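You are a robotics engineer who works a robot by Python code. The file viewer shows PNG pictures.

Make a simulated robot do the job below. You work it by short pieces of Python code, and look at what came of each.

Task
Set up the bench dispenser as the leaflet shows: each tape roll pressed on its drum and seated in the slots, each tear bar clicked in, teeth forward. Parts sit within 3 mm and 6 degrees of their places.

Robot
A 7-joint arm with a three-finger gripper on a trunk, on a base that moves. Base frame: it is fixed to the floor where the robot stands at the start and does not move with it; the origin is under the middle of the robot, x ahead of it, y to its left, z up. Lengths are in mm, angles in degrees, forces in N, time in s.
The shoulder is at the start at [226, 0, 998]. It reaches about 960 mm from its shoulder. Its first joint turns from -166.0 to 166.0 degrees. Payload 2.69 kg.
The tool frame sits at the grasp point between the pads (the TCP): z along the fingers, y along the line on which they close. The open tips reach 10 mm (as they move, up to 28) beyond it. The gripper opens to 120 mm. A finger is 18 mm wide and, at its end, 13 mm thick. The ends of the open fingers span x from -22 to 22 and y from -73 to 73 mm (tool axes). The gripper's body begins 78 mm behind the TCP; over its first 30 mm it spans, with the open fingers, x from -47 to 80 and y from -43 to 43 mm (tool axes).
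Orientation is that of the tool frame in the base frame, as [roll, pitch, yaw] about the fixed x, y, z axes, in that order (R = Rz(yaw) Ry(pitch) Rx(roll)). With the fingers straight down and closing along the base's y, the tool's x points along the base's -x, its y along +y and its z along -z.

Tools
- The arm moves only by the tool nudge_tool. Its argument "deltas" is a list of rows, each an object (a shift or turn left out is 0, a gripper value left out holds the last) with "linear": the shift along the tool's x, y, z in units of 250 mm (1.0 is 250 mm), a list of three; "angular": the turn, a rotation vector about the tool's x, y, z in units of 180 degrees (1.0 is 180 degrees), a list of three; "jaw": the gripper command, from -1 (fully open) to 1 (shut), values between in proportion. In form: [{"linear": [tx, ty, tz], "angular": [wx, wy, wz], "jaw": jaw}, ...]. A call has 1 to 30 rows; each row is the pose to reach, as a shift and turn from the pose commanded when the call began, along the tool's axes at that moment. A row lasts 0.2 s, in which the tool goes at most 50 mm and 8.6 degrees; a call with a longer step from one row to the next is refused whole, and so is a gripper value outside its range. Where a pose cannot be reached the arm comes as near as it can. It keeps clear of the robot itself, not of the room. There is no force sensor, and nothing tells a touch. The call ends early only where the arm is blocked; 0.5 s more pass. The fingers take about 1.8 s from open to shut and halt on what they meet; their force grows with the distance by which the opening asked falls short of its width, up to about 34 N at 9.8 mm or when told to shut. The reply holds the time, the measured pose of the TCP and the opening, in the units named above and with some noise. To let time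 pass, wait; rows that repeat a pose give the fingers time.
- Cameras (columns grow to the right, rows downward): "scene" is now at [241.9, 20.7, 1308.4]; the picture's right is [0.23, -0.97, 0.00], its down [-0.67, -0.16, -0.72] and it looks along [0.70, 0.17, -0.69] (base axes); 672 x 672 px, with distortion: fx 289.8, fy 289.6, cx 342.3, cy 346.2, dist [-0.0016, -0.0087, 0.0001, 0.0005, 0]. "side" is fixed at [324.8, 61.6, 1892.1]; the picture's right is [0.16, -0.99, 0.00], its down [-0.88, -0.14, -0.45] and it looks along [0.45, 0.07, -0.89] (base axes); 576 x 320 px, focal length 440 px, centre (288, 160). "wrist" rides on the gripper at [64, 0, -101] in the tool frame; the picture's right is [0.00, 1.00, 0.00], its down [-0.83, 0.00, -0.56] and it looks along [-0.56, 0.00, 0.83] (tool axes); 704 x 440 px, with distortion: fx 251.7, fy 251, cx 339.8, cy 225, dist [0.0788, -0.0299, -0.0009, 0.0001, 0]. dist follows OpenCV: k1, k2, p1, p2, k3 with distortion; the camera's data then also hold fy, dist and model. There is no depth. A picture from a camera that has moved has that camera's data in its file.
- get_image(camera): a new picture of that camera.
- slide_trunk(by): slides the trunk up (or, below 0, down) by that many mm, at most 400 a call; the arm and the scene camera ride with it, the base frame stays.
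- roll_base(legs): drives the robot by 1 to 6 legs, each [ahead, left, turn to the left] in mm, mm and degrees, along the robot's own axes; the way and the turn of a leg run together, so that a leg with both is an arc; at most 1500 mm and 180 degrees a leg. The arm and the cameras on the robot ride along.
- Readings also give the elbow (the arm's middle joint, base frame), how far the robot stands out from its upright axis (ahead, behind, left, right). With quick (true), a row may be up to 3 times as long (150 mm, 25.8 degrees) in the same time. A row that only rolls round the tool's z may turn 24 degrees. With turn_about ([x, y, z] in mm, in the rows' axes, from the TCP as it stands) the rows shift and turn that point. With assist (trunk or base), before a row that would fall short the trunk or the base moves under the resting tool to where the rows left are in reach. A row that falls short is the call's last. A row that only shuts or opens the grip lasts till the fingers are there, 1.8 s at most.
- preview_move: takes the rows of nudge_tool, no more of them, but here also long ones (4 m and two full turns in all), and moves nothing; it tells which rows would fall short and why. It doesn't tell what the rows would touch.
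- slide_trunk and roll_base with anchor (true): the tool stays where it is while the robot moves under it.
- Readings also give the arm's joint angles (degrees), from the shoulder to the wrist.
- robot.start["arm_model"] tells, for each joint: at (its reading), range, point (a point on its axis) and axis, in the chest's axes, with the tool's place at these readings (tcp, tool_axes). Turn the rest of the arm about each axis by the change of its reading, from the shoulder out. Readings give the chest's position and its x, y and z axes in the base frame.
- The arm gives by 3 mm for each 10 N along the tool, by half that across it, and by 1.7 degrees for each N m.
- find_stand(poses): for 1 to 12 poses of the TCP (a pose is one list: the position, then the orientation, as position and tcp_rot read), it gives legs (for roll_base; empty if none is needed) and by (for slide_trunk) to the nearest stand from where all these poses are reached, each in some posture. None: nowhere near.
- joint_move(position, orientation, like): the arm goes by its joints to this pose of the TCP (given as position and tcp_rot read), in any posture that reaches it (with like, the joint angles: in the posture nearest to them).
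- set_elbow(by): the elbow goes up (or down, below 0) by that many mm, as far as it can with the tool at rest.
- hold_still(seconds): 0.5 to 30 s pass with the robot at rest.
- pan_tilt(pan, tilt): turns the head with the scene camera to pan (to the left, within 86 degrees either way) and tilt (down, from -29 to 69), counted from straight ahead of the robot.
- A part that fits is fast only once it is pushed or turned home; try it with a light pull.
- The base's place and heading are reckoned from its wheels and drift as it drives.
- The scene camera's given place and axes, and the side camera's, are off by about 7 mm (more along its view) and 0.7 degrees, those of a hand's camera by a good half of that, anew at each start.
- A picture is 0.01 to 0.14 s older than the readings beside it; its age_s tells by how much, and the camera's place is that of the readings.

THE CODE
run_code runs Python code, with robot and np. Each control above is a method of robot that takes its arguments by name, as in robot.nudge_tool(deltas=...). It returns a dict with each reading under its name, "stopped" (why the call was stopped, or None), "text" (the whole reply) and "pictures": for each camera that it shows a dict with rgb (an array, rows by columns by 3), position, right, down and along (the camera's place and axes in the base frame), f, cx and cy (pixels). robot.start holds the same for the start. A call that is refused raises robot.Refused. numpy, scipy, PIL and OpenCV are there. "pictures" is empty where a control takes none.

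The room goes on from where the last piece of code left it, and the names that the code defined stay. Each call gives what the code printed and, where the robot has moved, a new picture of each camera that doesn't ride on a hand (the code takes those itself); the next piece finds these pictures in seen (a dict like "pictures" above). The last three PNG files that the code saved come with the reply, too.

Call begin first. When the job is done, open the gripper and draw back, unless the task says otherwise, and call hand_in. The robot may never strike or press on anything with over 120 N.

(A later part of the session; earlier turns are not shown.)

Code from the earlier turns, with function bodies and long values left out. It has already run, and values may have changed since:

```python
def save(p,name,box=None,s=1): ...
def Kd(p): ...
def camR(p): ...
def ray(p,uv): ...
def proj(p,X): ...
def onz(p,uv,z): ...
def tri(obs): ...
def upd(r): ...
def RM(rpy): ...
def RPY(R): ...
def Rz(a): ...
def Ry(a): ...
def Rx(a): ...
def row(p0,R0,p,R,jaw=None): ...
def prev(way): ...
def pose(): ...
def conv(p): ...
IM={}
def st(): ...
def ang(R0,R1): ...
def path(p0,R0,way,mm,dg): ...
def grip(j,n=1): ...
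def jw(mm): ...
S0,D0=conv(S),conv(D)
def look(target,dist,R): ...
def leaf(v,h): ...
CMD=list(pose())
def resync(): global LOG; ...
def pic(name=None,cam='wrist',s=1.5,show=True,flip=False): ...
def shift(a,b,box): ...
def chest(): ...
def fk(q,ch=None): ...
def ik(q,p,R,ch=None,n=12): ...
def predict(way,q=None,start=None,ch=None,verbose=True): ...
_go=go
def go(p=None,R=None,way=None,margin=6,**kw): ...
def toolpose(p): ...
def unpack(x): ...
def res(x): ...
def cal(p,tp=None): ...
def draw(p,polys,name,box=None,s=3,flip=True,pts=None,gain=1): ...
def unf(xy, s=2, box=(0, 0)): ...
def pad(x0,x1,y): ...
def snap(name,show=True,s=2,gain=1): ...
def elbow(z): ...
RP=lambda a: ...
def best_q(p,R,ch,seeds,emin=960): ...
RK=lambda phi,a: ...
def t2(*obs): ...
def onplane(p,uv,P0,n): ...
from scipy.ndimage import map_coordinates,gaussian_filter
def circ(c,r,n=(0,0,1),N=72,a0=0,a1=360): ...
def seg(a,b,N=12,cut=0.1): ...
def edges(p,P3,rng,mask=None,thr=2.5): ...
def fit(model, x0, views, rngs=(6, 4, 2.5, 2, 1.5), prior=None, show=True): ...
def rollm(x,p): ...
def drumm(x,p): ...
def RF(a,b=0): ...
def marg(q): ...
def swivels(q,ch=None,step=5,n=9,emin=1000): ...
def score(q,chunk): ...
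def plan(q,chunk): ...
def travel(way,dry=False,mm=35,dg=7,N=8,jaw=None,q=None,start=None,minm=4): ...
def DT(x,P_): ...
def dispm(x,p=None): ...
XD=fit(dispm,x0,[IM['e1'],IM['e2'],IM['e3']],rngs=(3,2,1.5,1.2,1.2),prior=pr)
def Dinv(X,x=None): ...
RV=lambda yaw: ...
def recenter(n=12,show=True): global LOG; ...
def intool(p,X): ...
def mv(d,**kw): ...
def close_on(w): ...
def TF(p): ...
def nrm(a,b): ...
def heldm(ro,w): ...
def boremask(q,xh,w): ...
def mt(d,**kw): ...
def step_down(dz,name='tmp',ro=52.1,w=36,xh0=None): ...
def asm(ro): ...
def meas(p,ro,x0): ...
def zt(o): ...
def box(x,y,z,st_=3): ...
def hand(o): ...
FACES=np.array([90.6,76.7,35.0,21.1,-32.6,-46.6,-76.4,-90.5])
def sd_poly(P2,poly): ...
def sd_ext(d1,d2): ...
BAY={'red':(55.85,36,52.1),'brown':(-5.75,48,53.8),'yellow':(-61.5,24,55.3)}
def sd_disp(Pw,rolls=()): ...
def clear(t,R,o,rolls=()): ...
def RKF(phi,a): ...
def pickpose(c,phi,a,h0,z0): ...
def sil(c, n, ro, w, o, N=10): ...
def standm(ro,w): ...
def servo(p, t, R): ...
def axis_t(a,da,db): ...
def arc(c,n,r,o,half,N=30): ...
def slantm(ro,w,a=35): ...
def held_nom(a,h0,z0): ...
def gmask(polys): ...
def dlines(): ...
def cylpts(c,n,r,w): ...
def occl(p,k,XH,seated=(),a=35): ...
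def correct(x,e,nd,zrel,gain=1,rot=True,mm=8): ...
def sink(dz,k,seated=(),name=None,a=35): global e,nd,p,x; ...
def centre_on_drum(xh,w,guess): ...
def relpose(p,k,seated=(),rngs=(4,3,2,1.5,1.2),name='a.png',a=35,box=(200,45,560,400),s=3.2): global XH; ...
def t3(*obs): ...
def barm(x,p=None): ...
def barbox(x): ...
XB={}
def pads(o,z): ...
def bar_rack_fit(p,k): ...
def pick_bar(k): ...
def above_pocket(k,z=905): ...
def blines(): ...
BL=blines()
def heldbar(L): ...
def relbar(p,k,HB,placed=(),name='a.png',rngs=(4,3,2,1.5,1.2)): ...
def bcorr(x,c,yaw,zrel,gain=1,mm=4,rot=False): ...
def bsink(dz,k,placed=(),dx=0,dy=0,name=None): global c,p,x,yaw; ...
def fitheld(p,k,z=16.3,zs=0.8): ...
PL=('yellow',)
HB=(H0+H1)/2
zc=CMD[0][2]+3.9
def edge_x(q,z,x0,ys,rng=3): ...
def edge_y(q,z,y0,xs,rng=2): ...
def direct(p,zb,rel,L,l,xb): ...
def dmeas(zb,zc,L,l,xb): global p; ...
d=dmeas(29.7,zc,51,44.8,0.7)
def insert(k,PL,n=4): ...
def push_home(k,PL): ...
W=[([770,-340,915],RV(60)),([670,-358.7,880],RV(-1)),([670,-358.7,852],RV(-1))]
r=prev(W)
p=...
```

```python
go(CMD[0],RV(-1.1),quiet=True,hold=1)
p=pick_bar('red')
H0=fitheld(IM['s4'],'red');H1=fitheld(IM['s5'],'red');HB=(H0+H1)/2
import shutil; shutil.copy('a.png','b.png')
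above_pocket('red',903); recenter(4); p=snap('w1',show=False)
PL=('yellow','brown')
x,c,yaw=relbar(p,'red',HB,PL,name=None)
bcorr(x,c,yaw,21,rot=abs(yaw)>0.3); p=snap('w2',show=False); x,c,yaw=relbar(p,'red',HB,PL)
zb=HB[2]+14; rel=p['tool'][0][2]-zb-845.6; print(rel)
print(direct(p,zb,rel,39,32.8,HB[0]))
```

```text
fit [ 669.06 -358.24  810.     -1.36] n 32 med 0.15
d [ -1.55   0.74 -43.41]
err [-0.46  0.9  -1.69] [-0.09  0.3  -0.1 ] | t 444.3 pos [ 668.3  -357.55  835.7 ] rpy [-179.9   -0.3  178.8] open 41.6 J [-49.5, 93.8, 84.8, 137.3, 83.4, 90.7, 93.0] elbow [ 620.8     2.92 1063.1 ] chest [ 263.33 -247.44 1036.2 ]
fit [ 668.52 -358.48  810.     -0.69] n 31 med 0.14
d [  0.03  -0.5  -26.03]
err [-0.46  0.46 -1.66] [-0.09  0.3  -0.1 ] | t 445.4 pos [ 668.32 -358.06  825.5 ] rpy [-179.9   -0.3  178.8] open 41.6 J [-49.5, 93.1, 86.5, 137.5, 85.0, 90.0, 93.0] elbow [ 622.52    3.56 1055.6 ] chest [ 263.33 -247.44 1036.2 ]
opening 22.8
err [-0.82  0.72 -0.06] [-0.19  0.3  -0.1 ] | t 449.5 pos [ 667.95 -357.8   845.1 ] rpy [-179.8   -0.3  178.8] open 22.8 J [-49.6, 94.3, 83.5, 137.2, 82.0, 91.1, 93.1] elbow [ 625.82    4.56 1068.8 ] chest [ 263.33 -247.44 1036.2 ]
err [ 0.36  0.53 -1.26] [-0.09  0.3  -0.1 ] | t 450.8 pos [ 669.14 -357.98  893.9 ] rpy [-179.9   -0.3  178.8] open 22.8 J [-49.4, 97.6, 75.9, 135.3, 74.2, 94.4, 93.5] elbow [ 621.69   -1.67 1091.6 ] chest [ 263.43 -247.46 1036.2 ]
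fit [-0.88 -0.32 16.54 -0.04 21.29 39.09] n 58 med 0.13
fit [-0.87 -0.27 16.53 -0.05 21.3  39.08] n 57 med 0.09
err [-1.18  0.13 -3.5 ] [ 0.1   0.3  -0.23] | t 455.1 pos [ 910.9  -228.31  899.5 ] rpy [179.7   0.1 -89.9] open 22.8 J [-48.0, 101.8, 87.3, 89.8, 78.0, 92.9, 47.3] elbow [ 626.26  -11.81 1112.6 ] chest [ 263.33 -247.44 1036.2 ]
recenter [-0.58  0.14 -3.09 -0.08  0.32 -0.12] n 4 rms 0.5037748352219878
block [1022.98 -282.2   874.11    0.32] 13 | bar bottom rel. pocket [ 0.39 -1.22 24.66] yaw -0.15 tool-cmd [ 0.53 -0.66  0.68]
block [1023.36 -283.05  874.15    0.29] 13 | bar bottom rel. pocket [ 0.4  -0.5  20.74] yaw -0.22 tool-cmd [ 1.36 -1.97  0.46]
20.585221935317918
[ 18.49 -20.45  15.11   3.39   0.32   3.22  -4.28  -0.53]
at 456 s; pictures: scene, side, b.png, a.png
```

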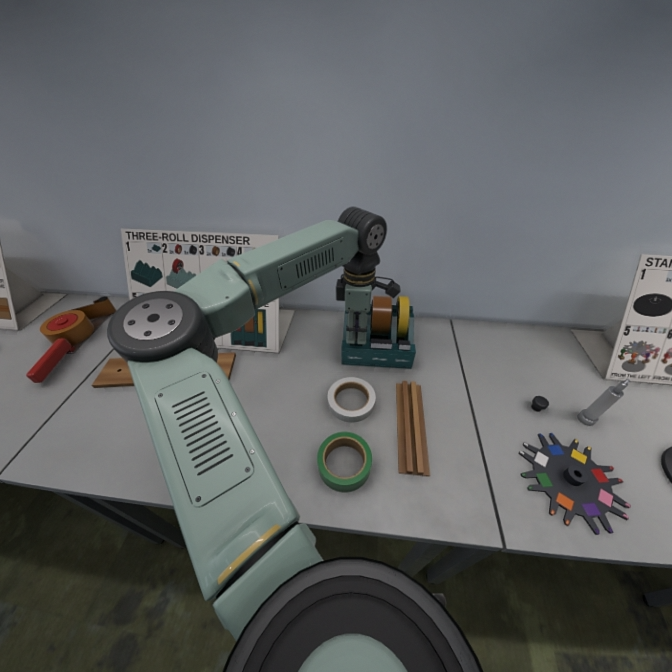

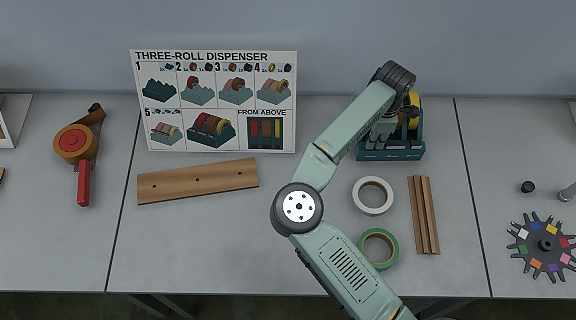

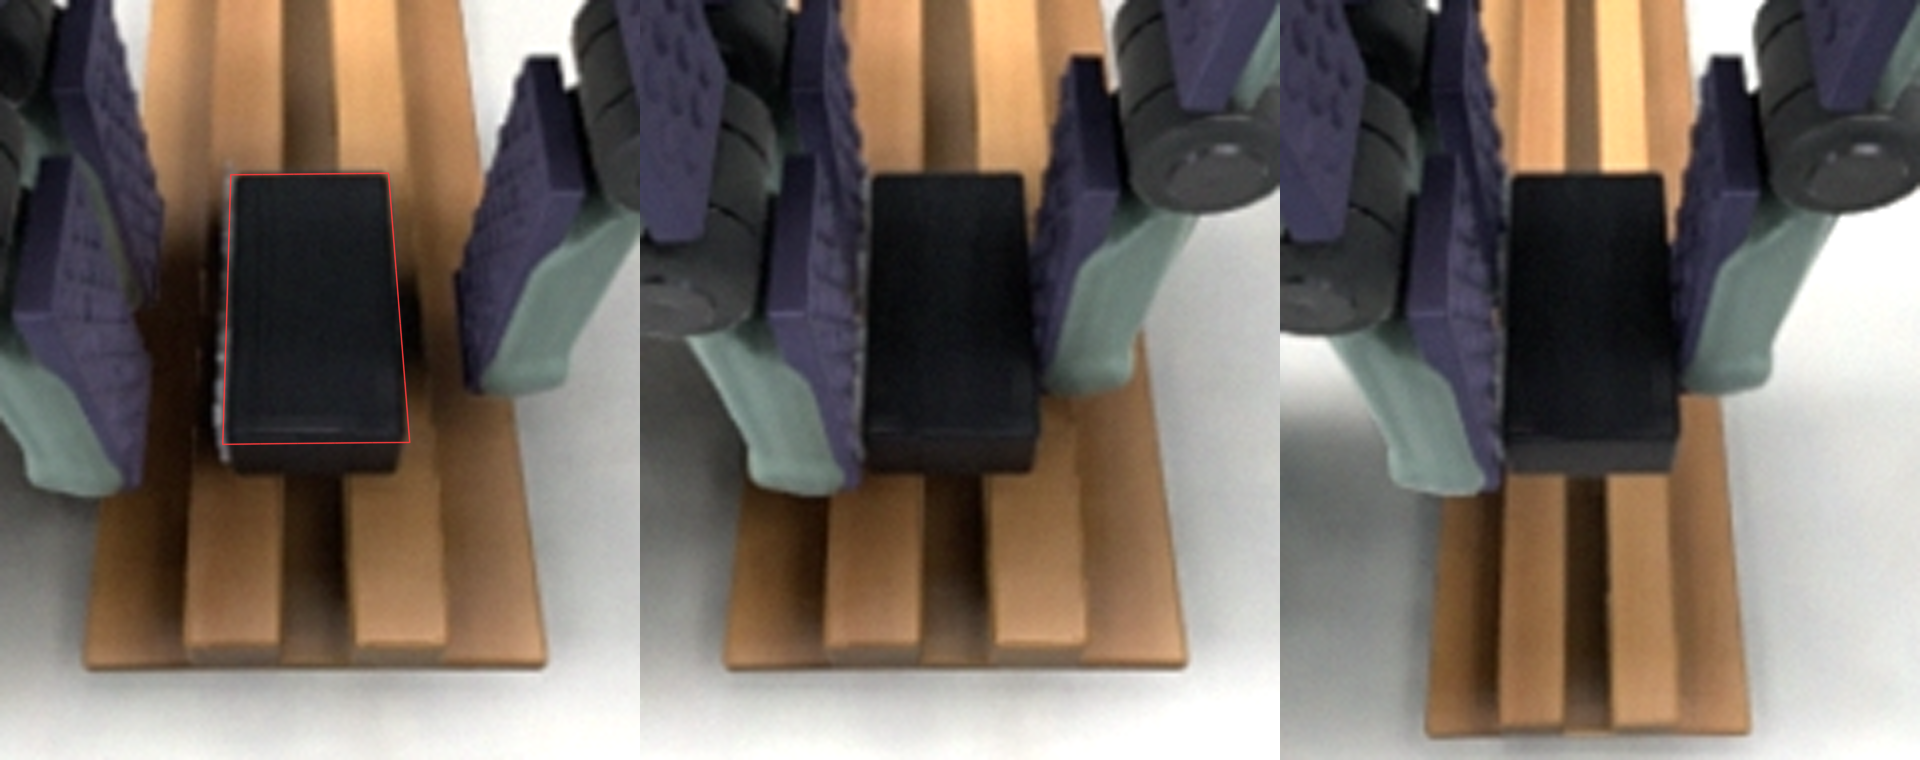

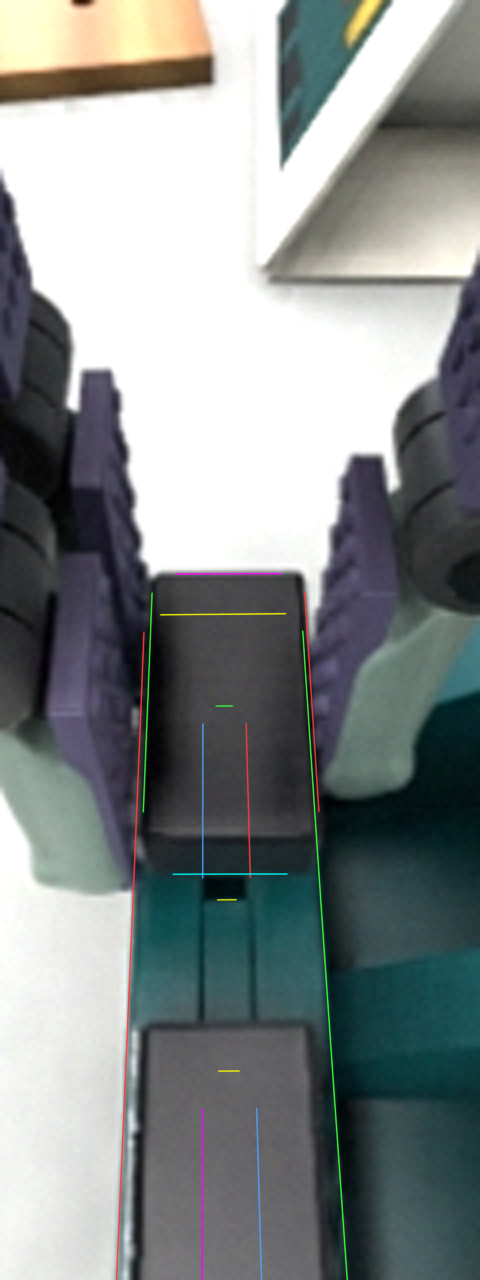

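```python
def seam_mid(p,z,xs):
    q=TF(p); g=gaussian_filter(p['rgb'][...,1].astype(float),0.5); ys=np.arange(-7,7.01,0.1); pr_=0
    for x_ in xs:
        uv=proj(q,np.c_[np.full(len(ys),x_),ys,np.full(len(ys),z)]); pr_=pr_+map_coordinates(g,[uv[:,1],uv[:,0]],order=3)
    o=[]
    for s in(1,-1):
        k=(ys*s>2)&(ys*s<5.8); yy=ys[k];v=pr_[k]; v=v-np.linspace(v[0],v[-1],len(v)); w=np.clip(0.5*v.min()-v,0,None); o.append((w*yy).sum()/w.sum())
    return np.array(o+[np.mean(o)])
print('yellow t2',seam_mid(IM['t2'],31.3+19.4,np.linspace(13,22,8)),'t3',seam_mid(IM['t3'],31.3+15,np.linspace(13,22,8)),'t4',seam_mid(IM['t4'],31.3+13.6,np.linspace(13,22,8)))
print('brown u6',seam_mid(IM['u6'],29.7+12.6,np.linspace(26,36,8)),'seated',seam_mid(IM['t5'],29.7,np.linspace(28,37,8)))
print('red w2',seam_mid(p,zb+rel,np.linspace(18,28,8)))
```

```text
yellow t2 [ 3.4  -3.89 -0.25] t3 [ 3.49 -3.9  -0.21] t4 [ 3.41 -3.9  -0.25]
brown u6 [ 3.66 -3.62  0.02] seated [ 3.49 -3.78 -0.14]
red w2 [ 3.61 -3.69 -0.04]
at 456 s; pictures: none, as the robot has not moved
```

```python
zc=CMD[0][2]-(20.7-10)
d=[0,0,0,0,0.32]; sm=-0.04
for dz in (4.5,2.5):
    _go(CMD[0]+[-(sm+0.18)*0.7,d[4]*0.7,-dz],CMD[1],mm=3,hold=2,log=False,quiet=True)
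    d=dmeas(zb,zc,39,32.8,HB[0]); sm=seam_mid(p,zb+CMD[0][2]-zc+10,np.linspace(19,28,8))[2]; print('seam',sm,'tool-cmd',p['tool'][0]-CMD[0])
_go(CMD[0]+[-(sm+0.18)*0.5,d[4]*0.5,-1.5],CMD[1],mm=3,hold=2,log=False,quiet=True); p=snap('w3',show=False)
print(insert('red',PL))
```

```text
cmd [ 911.   -226.86  891.76] direct [ 18.65 -20.45  15.19   3.46   0.31   3.18  -4.13  -0.47]
seam 0.01618661695536705 tool-cmd [ 2.56 -1.86  0.65]
cmd [ 910.86 -226.64  889.26] direct [ 18.51 -20.45  16.01   2.5   -0.58   3.16  -4.17  -0.51]
seam -0.025940476343982333 tool-cmd [ 1.62 -0.91  0.05]
cmd 885.8 block [1023.73 -283.8   874.19    0.31] 5 | bar bottom rel. pocket [ 0.4   1.36 11.38] yaw -0.29 tool-cmd [ 2.01 -1.04  1.63]
cmd 883.8 block [1023.71 -283.8   874.15    0.33] 5 | bar bottom rel. pocket [0.41 1.5  9.46] yaw -0.26 tool-cmd [ 1.99 -0.93  1.69]
cmd 881.8 block [1023.43 -283.8   874.16    0.33] 5 | bar bottom rel. pocket [0.38 1.75 7.27] yaw -0.21 tool-cmd [ 1.63 -0.7   1.5 ]
cmd 879.8 block [1023.14 -283.8   874.18    0.33] 5 | bar bottom rel. pocket [0.36 1.47 4.97] yaw -0.19 tool-cmd [ 1.37 -0.99  1.22]
True
at 461 s; pictures: scene, side, a.png
```

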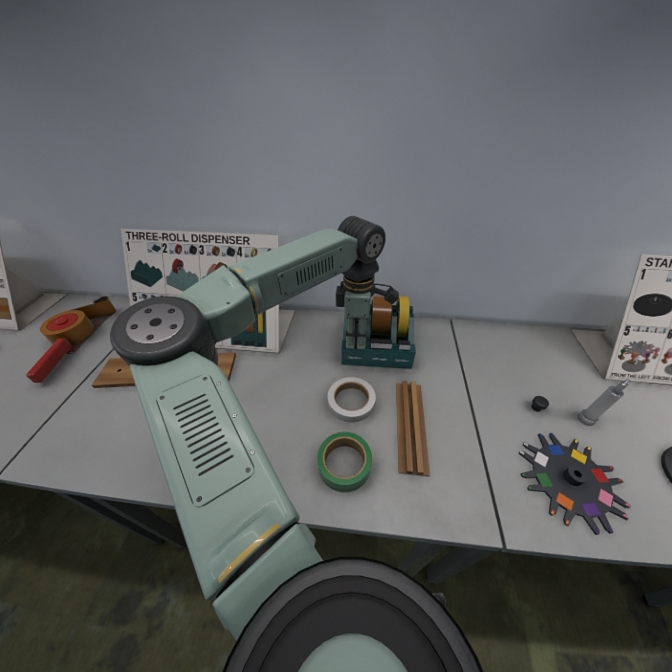

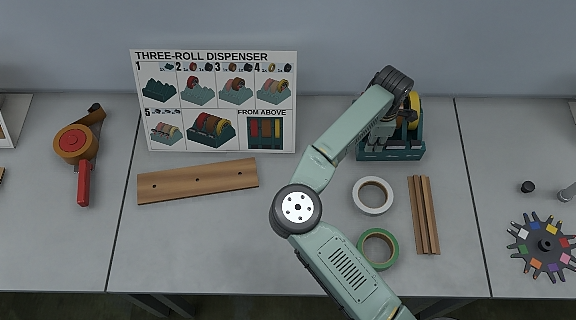

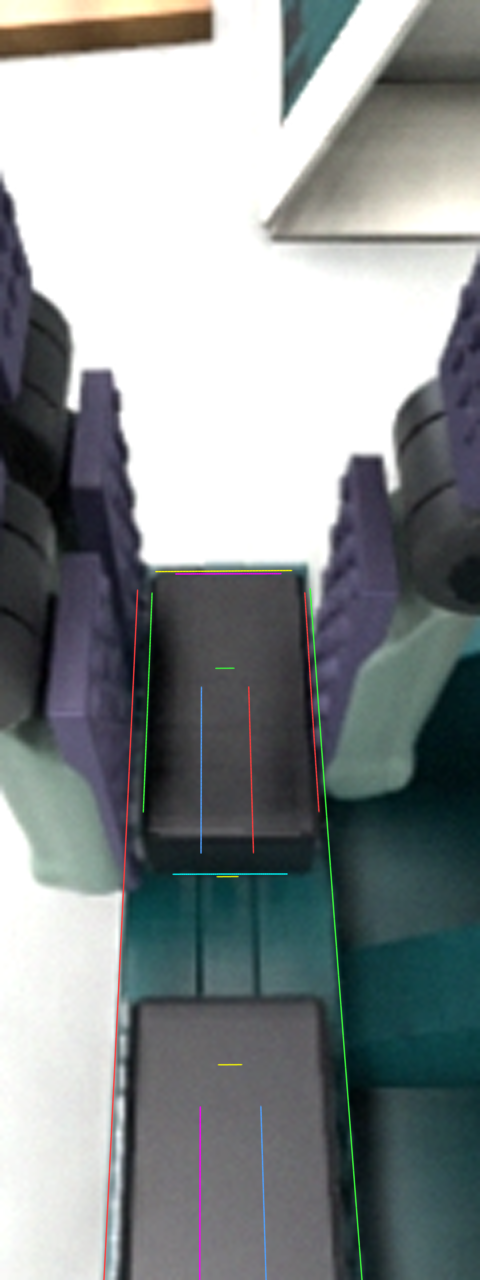

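```python
zs=[]
for i in range(9):
    bsink(2,'red',PL,name='a.png'); zs.append(p['tool'][0][2])
    if (p['tool'][0]-CMD[0])[2]>8.5: break
zn=np.mean(zs[-3:])-1.2; print('stop at',zn+1.2); fitheld(p,'red')
bsink(CMD[0][2]-zn,'red',PL); bsink(-1,'red',PL); bsink(-1.2,'red',PL); fitheld(p,'red')
```

```text
cmd 877.8 block [1024.07 -283.8   874.15    0.33] 5 | bar bottom rel. pocket [0.44 1.61 2.5 ] yaw -0.24 tool-cmd [ 2.36 -0.84  0.72]
cmd 875.8 block [1022.78 -283.8   874.17    0.34] 3 | bar bottom rel. pocket [0.49 1.4  0.04] yaw -0.26 tool-cmd [ 1.11 -1.09  0.28]
cmd 873.8 block [1022.98 -282.96  874.21    0.3 ] 8 | bar bottom rel. pocket [0.06 0.08 0.21] yaw -0.23 tool-cmd [ 0.77 -1.32  2.5 ]
cmd 871.8 block [1022.98 -282.96  874.22    0.3 ] 8 | bar bottom rel. pocket [0.07 0.07 0.22] yaw -0.23 tool-cmd [ 0.77 -1.34  4.51]
cmd 869.8 block [1022.93 -282.96  874.2     0.3 ] 8 | bar bottom rel. pocket [0.1  0.03 0.23] yaw -0.18 tool-cmd [ 0.76 -1.43  6.51]
cmd 867.8 block [1022.89 -283.22  874.19    0.32] 6 | bar bottom rel. pocket [ 0.16  0.41 -0.36] yaw -0.17 tool-cmd [ 0.8  -1.37  7.9 ]
cmd 865.8 block [1022.86 -283.19  874.19    0.32] 6 | bar bottom rel. pocket [ 0.16  0.39 -0.35] yaw -0.17 tool-cmd [ 0.72 -1.38  9.91]
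stop at 875.8664599492918
fit [-0.76 -0.31 15.94  0.03 21.3  39.11] n 58 med 0.08
cmd 874.7 block [1022.67 -283.42  874.19    0.31] 7 | bar bottom rel. pocket [ 0.12  0.5  -0.45] yaw -0.13 tool-cmd [ 0.56 -1.49  0.9 ]
cmd 875.7 block [1022.67 -283.31  874.19    0.32] 6 | bar bottom rel. pocket [ 0.08  0.42 -0.42] yaw -0.15 tool-cmd [ 0.55 -1.5  -0.07]
cmd 876.9 block [1022.78 -283.34  874.19    0.31] 6 | bar bottom rel. pocket [ 0.02  0.45 -0.42] yaw -0.15 tool-cmd [ 0.63 -1.5  -1.26]
fit [-0.76 -0.28 15.95  0.03 21.3  39.11] n 57 med 0.1
at 469 s; pictures: scene, side, a.png
```

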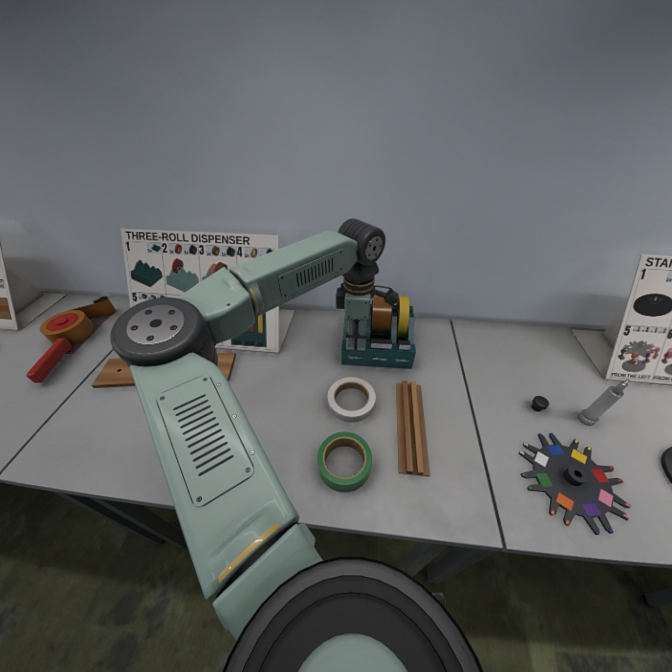

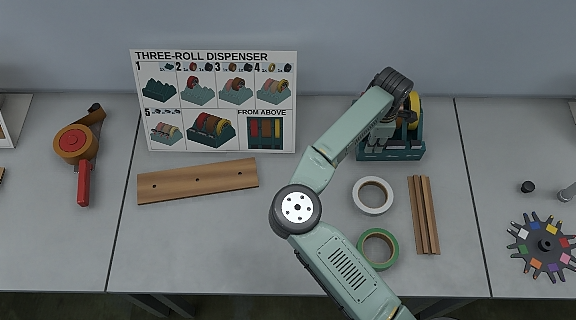

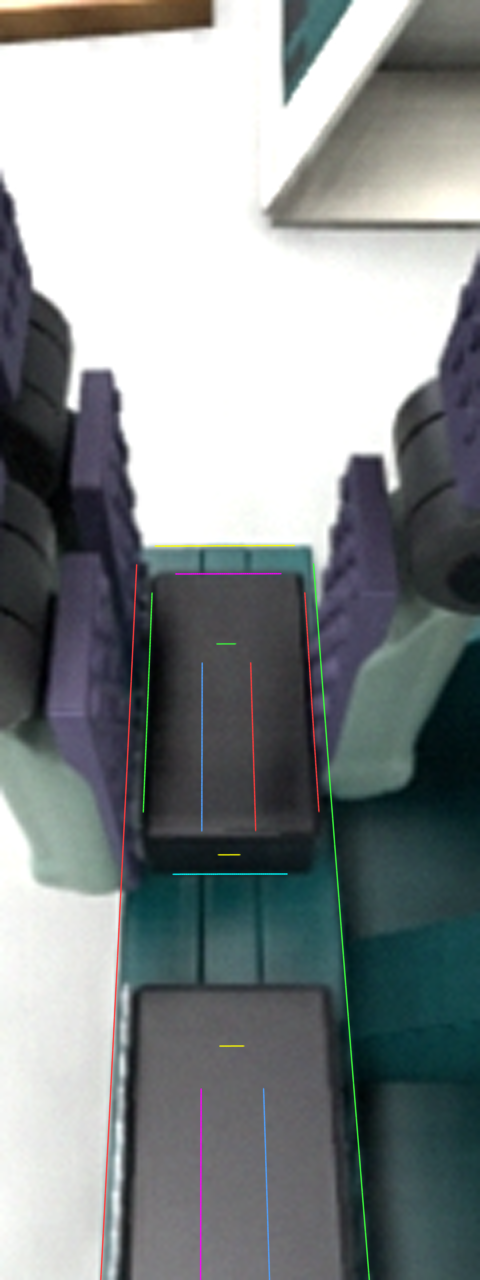

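```python
bsink(2.2,'red',PL)
grip(jw(28)); grip(jw(42))
mv([0,0,60],mm=15,hold=2)
travel([([850,-250,970],RV(70))]); grip(-1)
travel([([830,-283,935],Ry(-20)@RV(0))]); p=snap('f1',show=False)
draw(p,[],'a.png',(220,90,520,360),4,gain=1.7)
travel([([940,-283,985],Ry(12)@RV(0))]); p=snap('f2',show=False)
draw(p,[],'b.png',(220,60,520,360),4,gain=1.7);
```

```text
cmd 874.7 block [1022.79 -283.33  874.19    0.32] 6 | bar bottom rel. pocket [ 0.02  0.44 -0.42] yaw -0.15 tool-cmd [ 0.63 -1.5   0.94]
opening 27.6
opening 41.7
err [ 2.72 -0.27  0.33] [ 0.18 -0.12 -0.11] | t 472.4 pos [ 913.5 -227.2  935. ] rpy [179.8   0.1 -89.9] open 41.7 J [-47.8, 104.4, 85.0, 88.1, 75.6, 95.5, 48.2] elbow [ 621.13  -17.38 1129.2 ] chest [ 263.79 -248.42 1036.4 ]
err [0.51 0.28 1.6 ] [ 0.15 -0.16 -0.2 ] | t 473.8 pos [ 850.51 -249.72  971.6 ] rpy [-179.9    0.2 -110.2] open 41.7 J [-52.6, 106.2, 78.2, 100.3, 72.0, 98.2, 59.4] elbow [ 599.43    4.18 1146.3 ] chest [ 263.79 -248.42 1036.4 ]
opening 120.1
err [ 1.87 -0.02  0.  ] [ 0.19 -0.1  -0.23] | t 478.8 pos [ 831.87 -283.02  935.  ] rpy [179.8  20.1 179.7] open 120.1 J [-58.1, 100.6, 76.2, 122.8, 92.0, 87.7, 113.6] elbow [ 579.97   32.17 1113.2 ] chest [ 262.54 -248.63 1037.8 ]
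err [ 1.42 -1.27  1.6 ] [ 0.29 -0.   -0.26] | t 481.5 pos [ 941.42 -284.27  986.6 ] rpy [179.7 -12.  179.8] open 120.1 J [-29.2, 109.6, 91.3, 62.0, 65.3, 108.0, 144.7] elbow [ 675.19 -113.93 1155.6 ] chest [ 262.97 -247.18 1036.1 ]
at 482 s; pictures: scene, side, a.png, b.png
```

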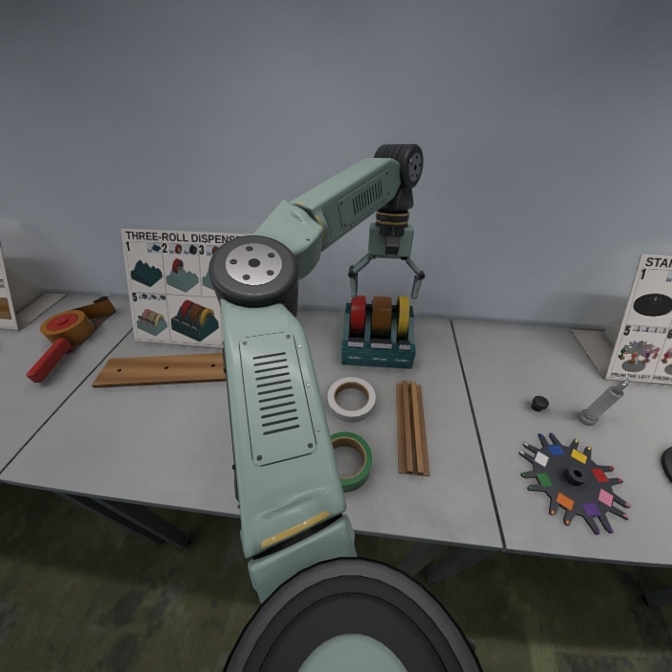

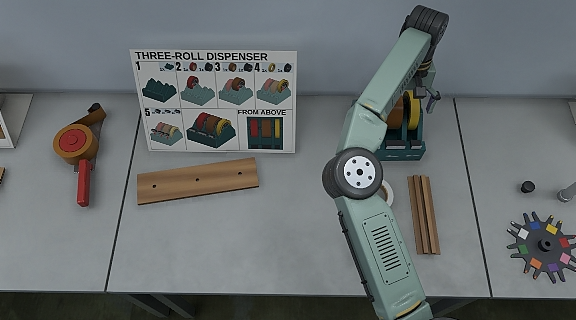

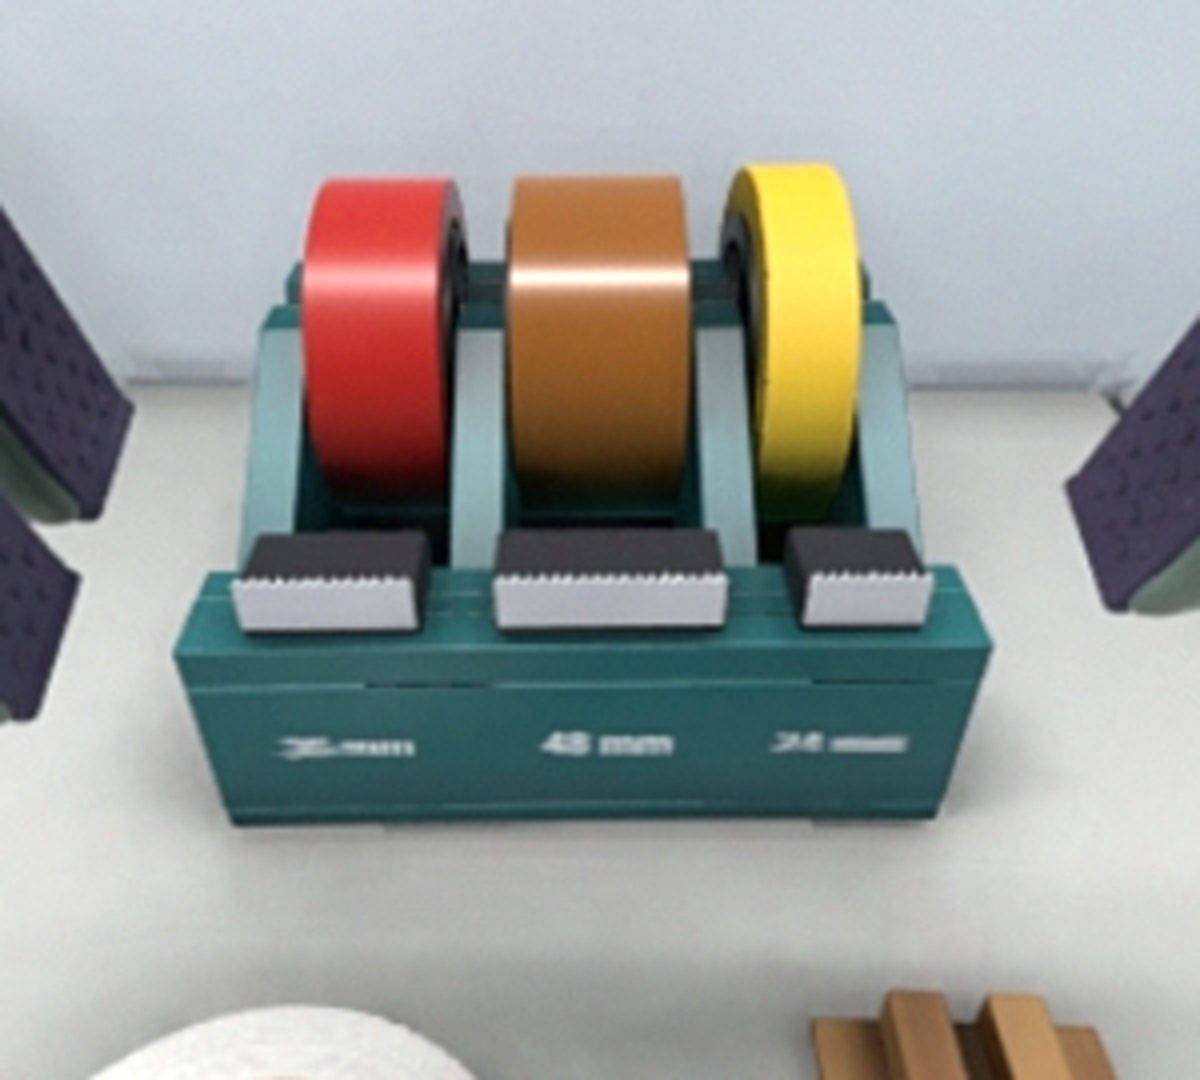

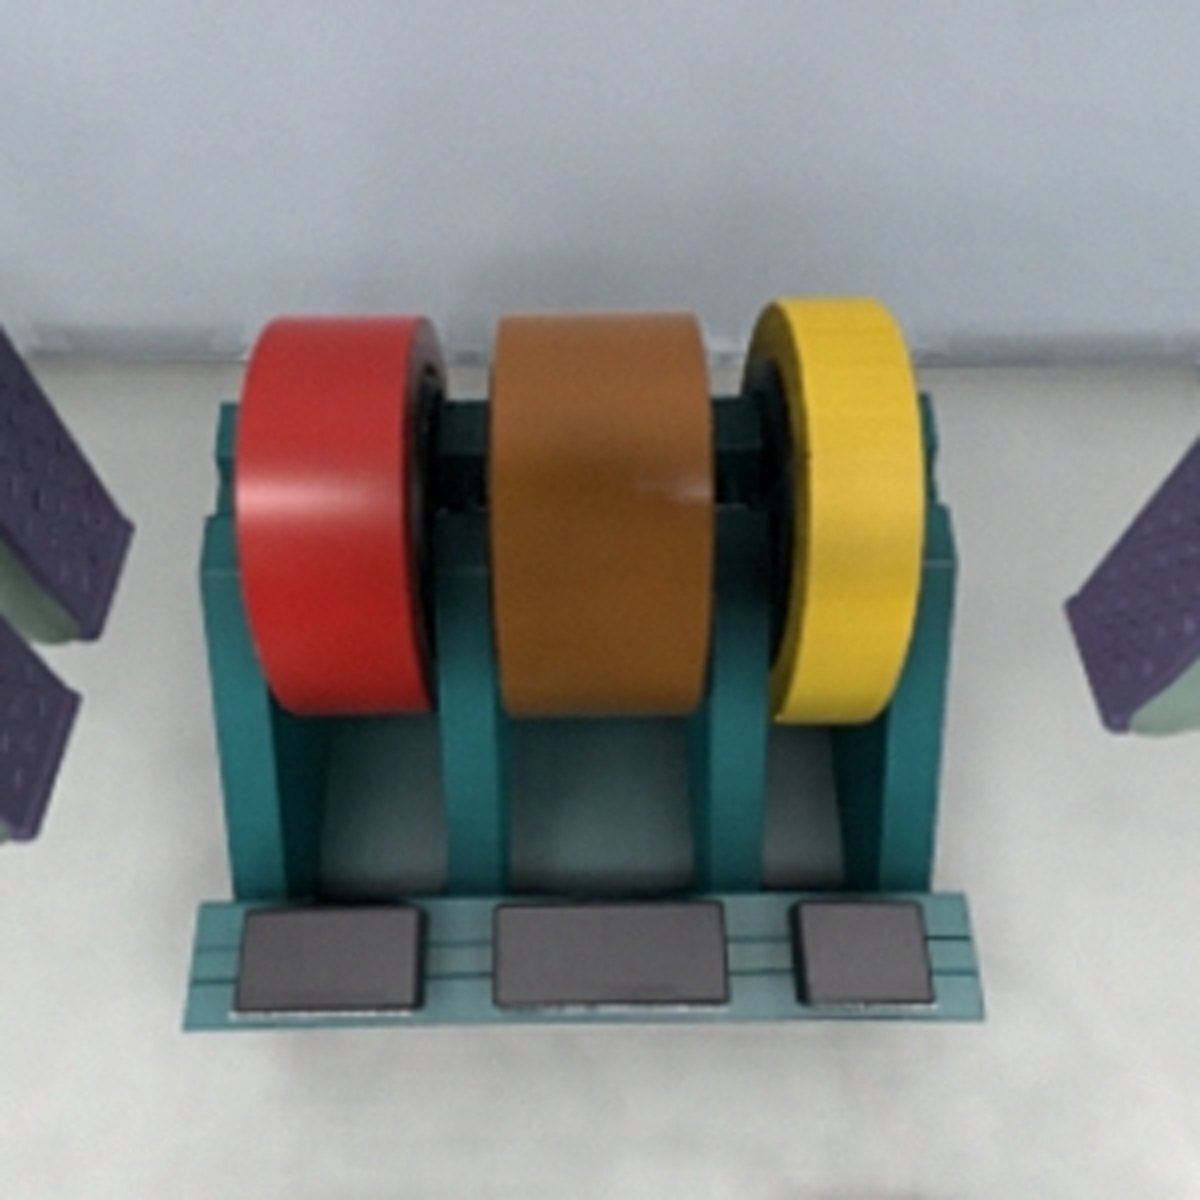

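```python
V=[IM['f1'],IM['f2']]
xf=fit(lambda x,p:[DT(x,l) for l in BL[:1]+BL[2:4]]+[DT(x,seg([-40,y,-11.7],[-90,y,-47.8],10)) for y in FACES],XD[:4],V,rngs=(3,2,1.5),prior=[2,2,1,0.5])
for k,(y,w,ro) in BAY.items():
    def m(x,p):
        n=np.array([np.radians(x[3]),1,np.radians(x[4])]);n=Rz(xf[3])@n/np.linalg.norm(n);c=DT(xf,np.array([0,y,-21])+x[:3]);o=p['position']
        return sil(c+n*w/2,n,ro,w,o)[(0 if p is V[1] else 0):]+[arc(c+s*n*w/2,n,ro,o,45) for s in(1,-1)]
    print(k,'offset mm / tilt deg',fit(m,np.zeros(5),V,rngs=(3,2,1.5),prior=[3,3,3,3,3],show=False))
travel([([860,-300,1000],RV(20)),([690,-400,1020],RV(20))]); grip(-1)
upd(robot.hold_still(seconds=2))
s_=pic('end',cam='side',show=False)
for nm,b in [('dispenser',(350,148,428,166)),('white',(350,174,396,216)),('leaflet',(128,48,300,100)),('gun',(50,100,110,210)),('board',(225,180,265,195))]:
    print(nm,shift(D0['rgb'],s_['rgb'],b))
save(np.vstack([D0['rgb'],s_['rgb']]),'a.png',None,2)
```

```text
fit [1023.49 -283.26  874.19    0.35] n 278 med 0.29
red offset mm / tilt deg [ 0.72  0.07 -0.47 -0.18 -0.01]
brown offset mm / tilt deg [-0.51  0.25 -0.33  0.28  0.16]
yellow offset mm / tilt deg [-0.09  0.89 -0.16  0.01  1.22]
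err [ 1.41 -2.11  0.3 ] [ 0.2  -0.25 -0.2 ] | t 486.2 pos [ 691.41 -402.11 1020.3 ] rpy [ 179.9    0.3 -160.2] open 120.1 J [-41.4, 110.0, 64.6, 119.7, 59.8, 100.5, 74.3] elbow [ 633.18  -53.81 1170.6 ] chest [ 263.24 -248.64 1036.1 ]
opening 120.1
Traceback (most recent call last):
  File "code102", line 13, in <module>
    print(nm,shift(D0['rgb'],s_['rgb'],b))
             ~~~~~^^^^^^^^^^^^^^^^^^^^^^^
  File "code14", line 6, in shift
    return cv2.findTransformECC(A,B,w,cv2.MOTION_TRANSLATION)[1][:,2]
           ~~~~~~~~~~~~~~~~~~~~^^^^^^^^^^^^^^^^^^^^^^^^^^^^^^
cv2.error: OpenCV(4.12.0) /io/opencv/modules/video/src/ecc.cpp:589: error: (-7:Iterations do not converge) The algorithm stopped before its convergence. The correlation is going to be minimized. Images may be uncorrelated or non-overlapped in function 'findTransformECC'
at 489 s; pictures: scene, side
```

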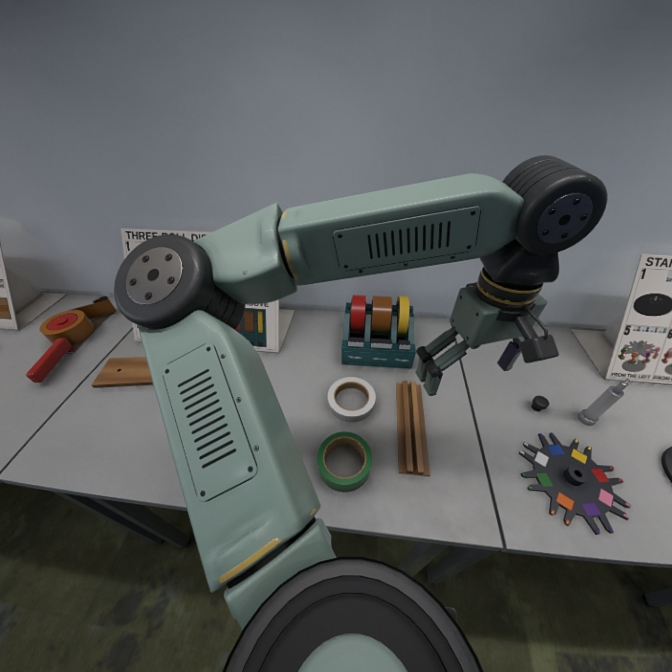

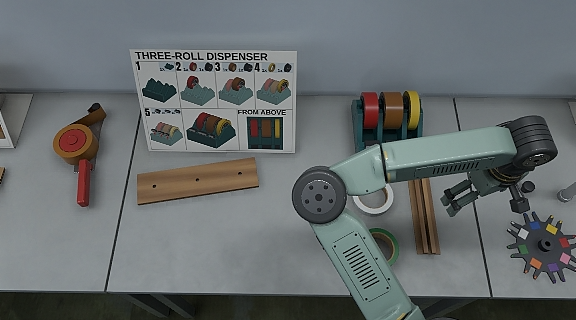

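Request:
hand_in()

```text
Handed in.
```

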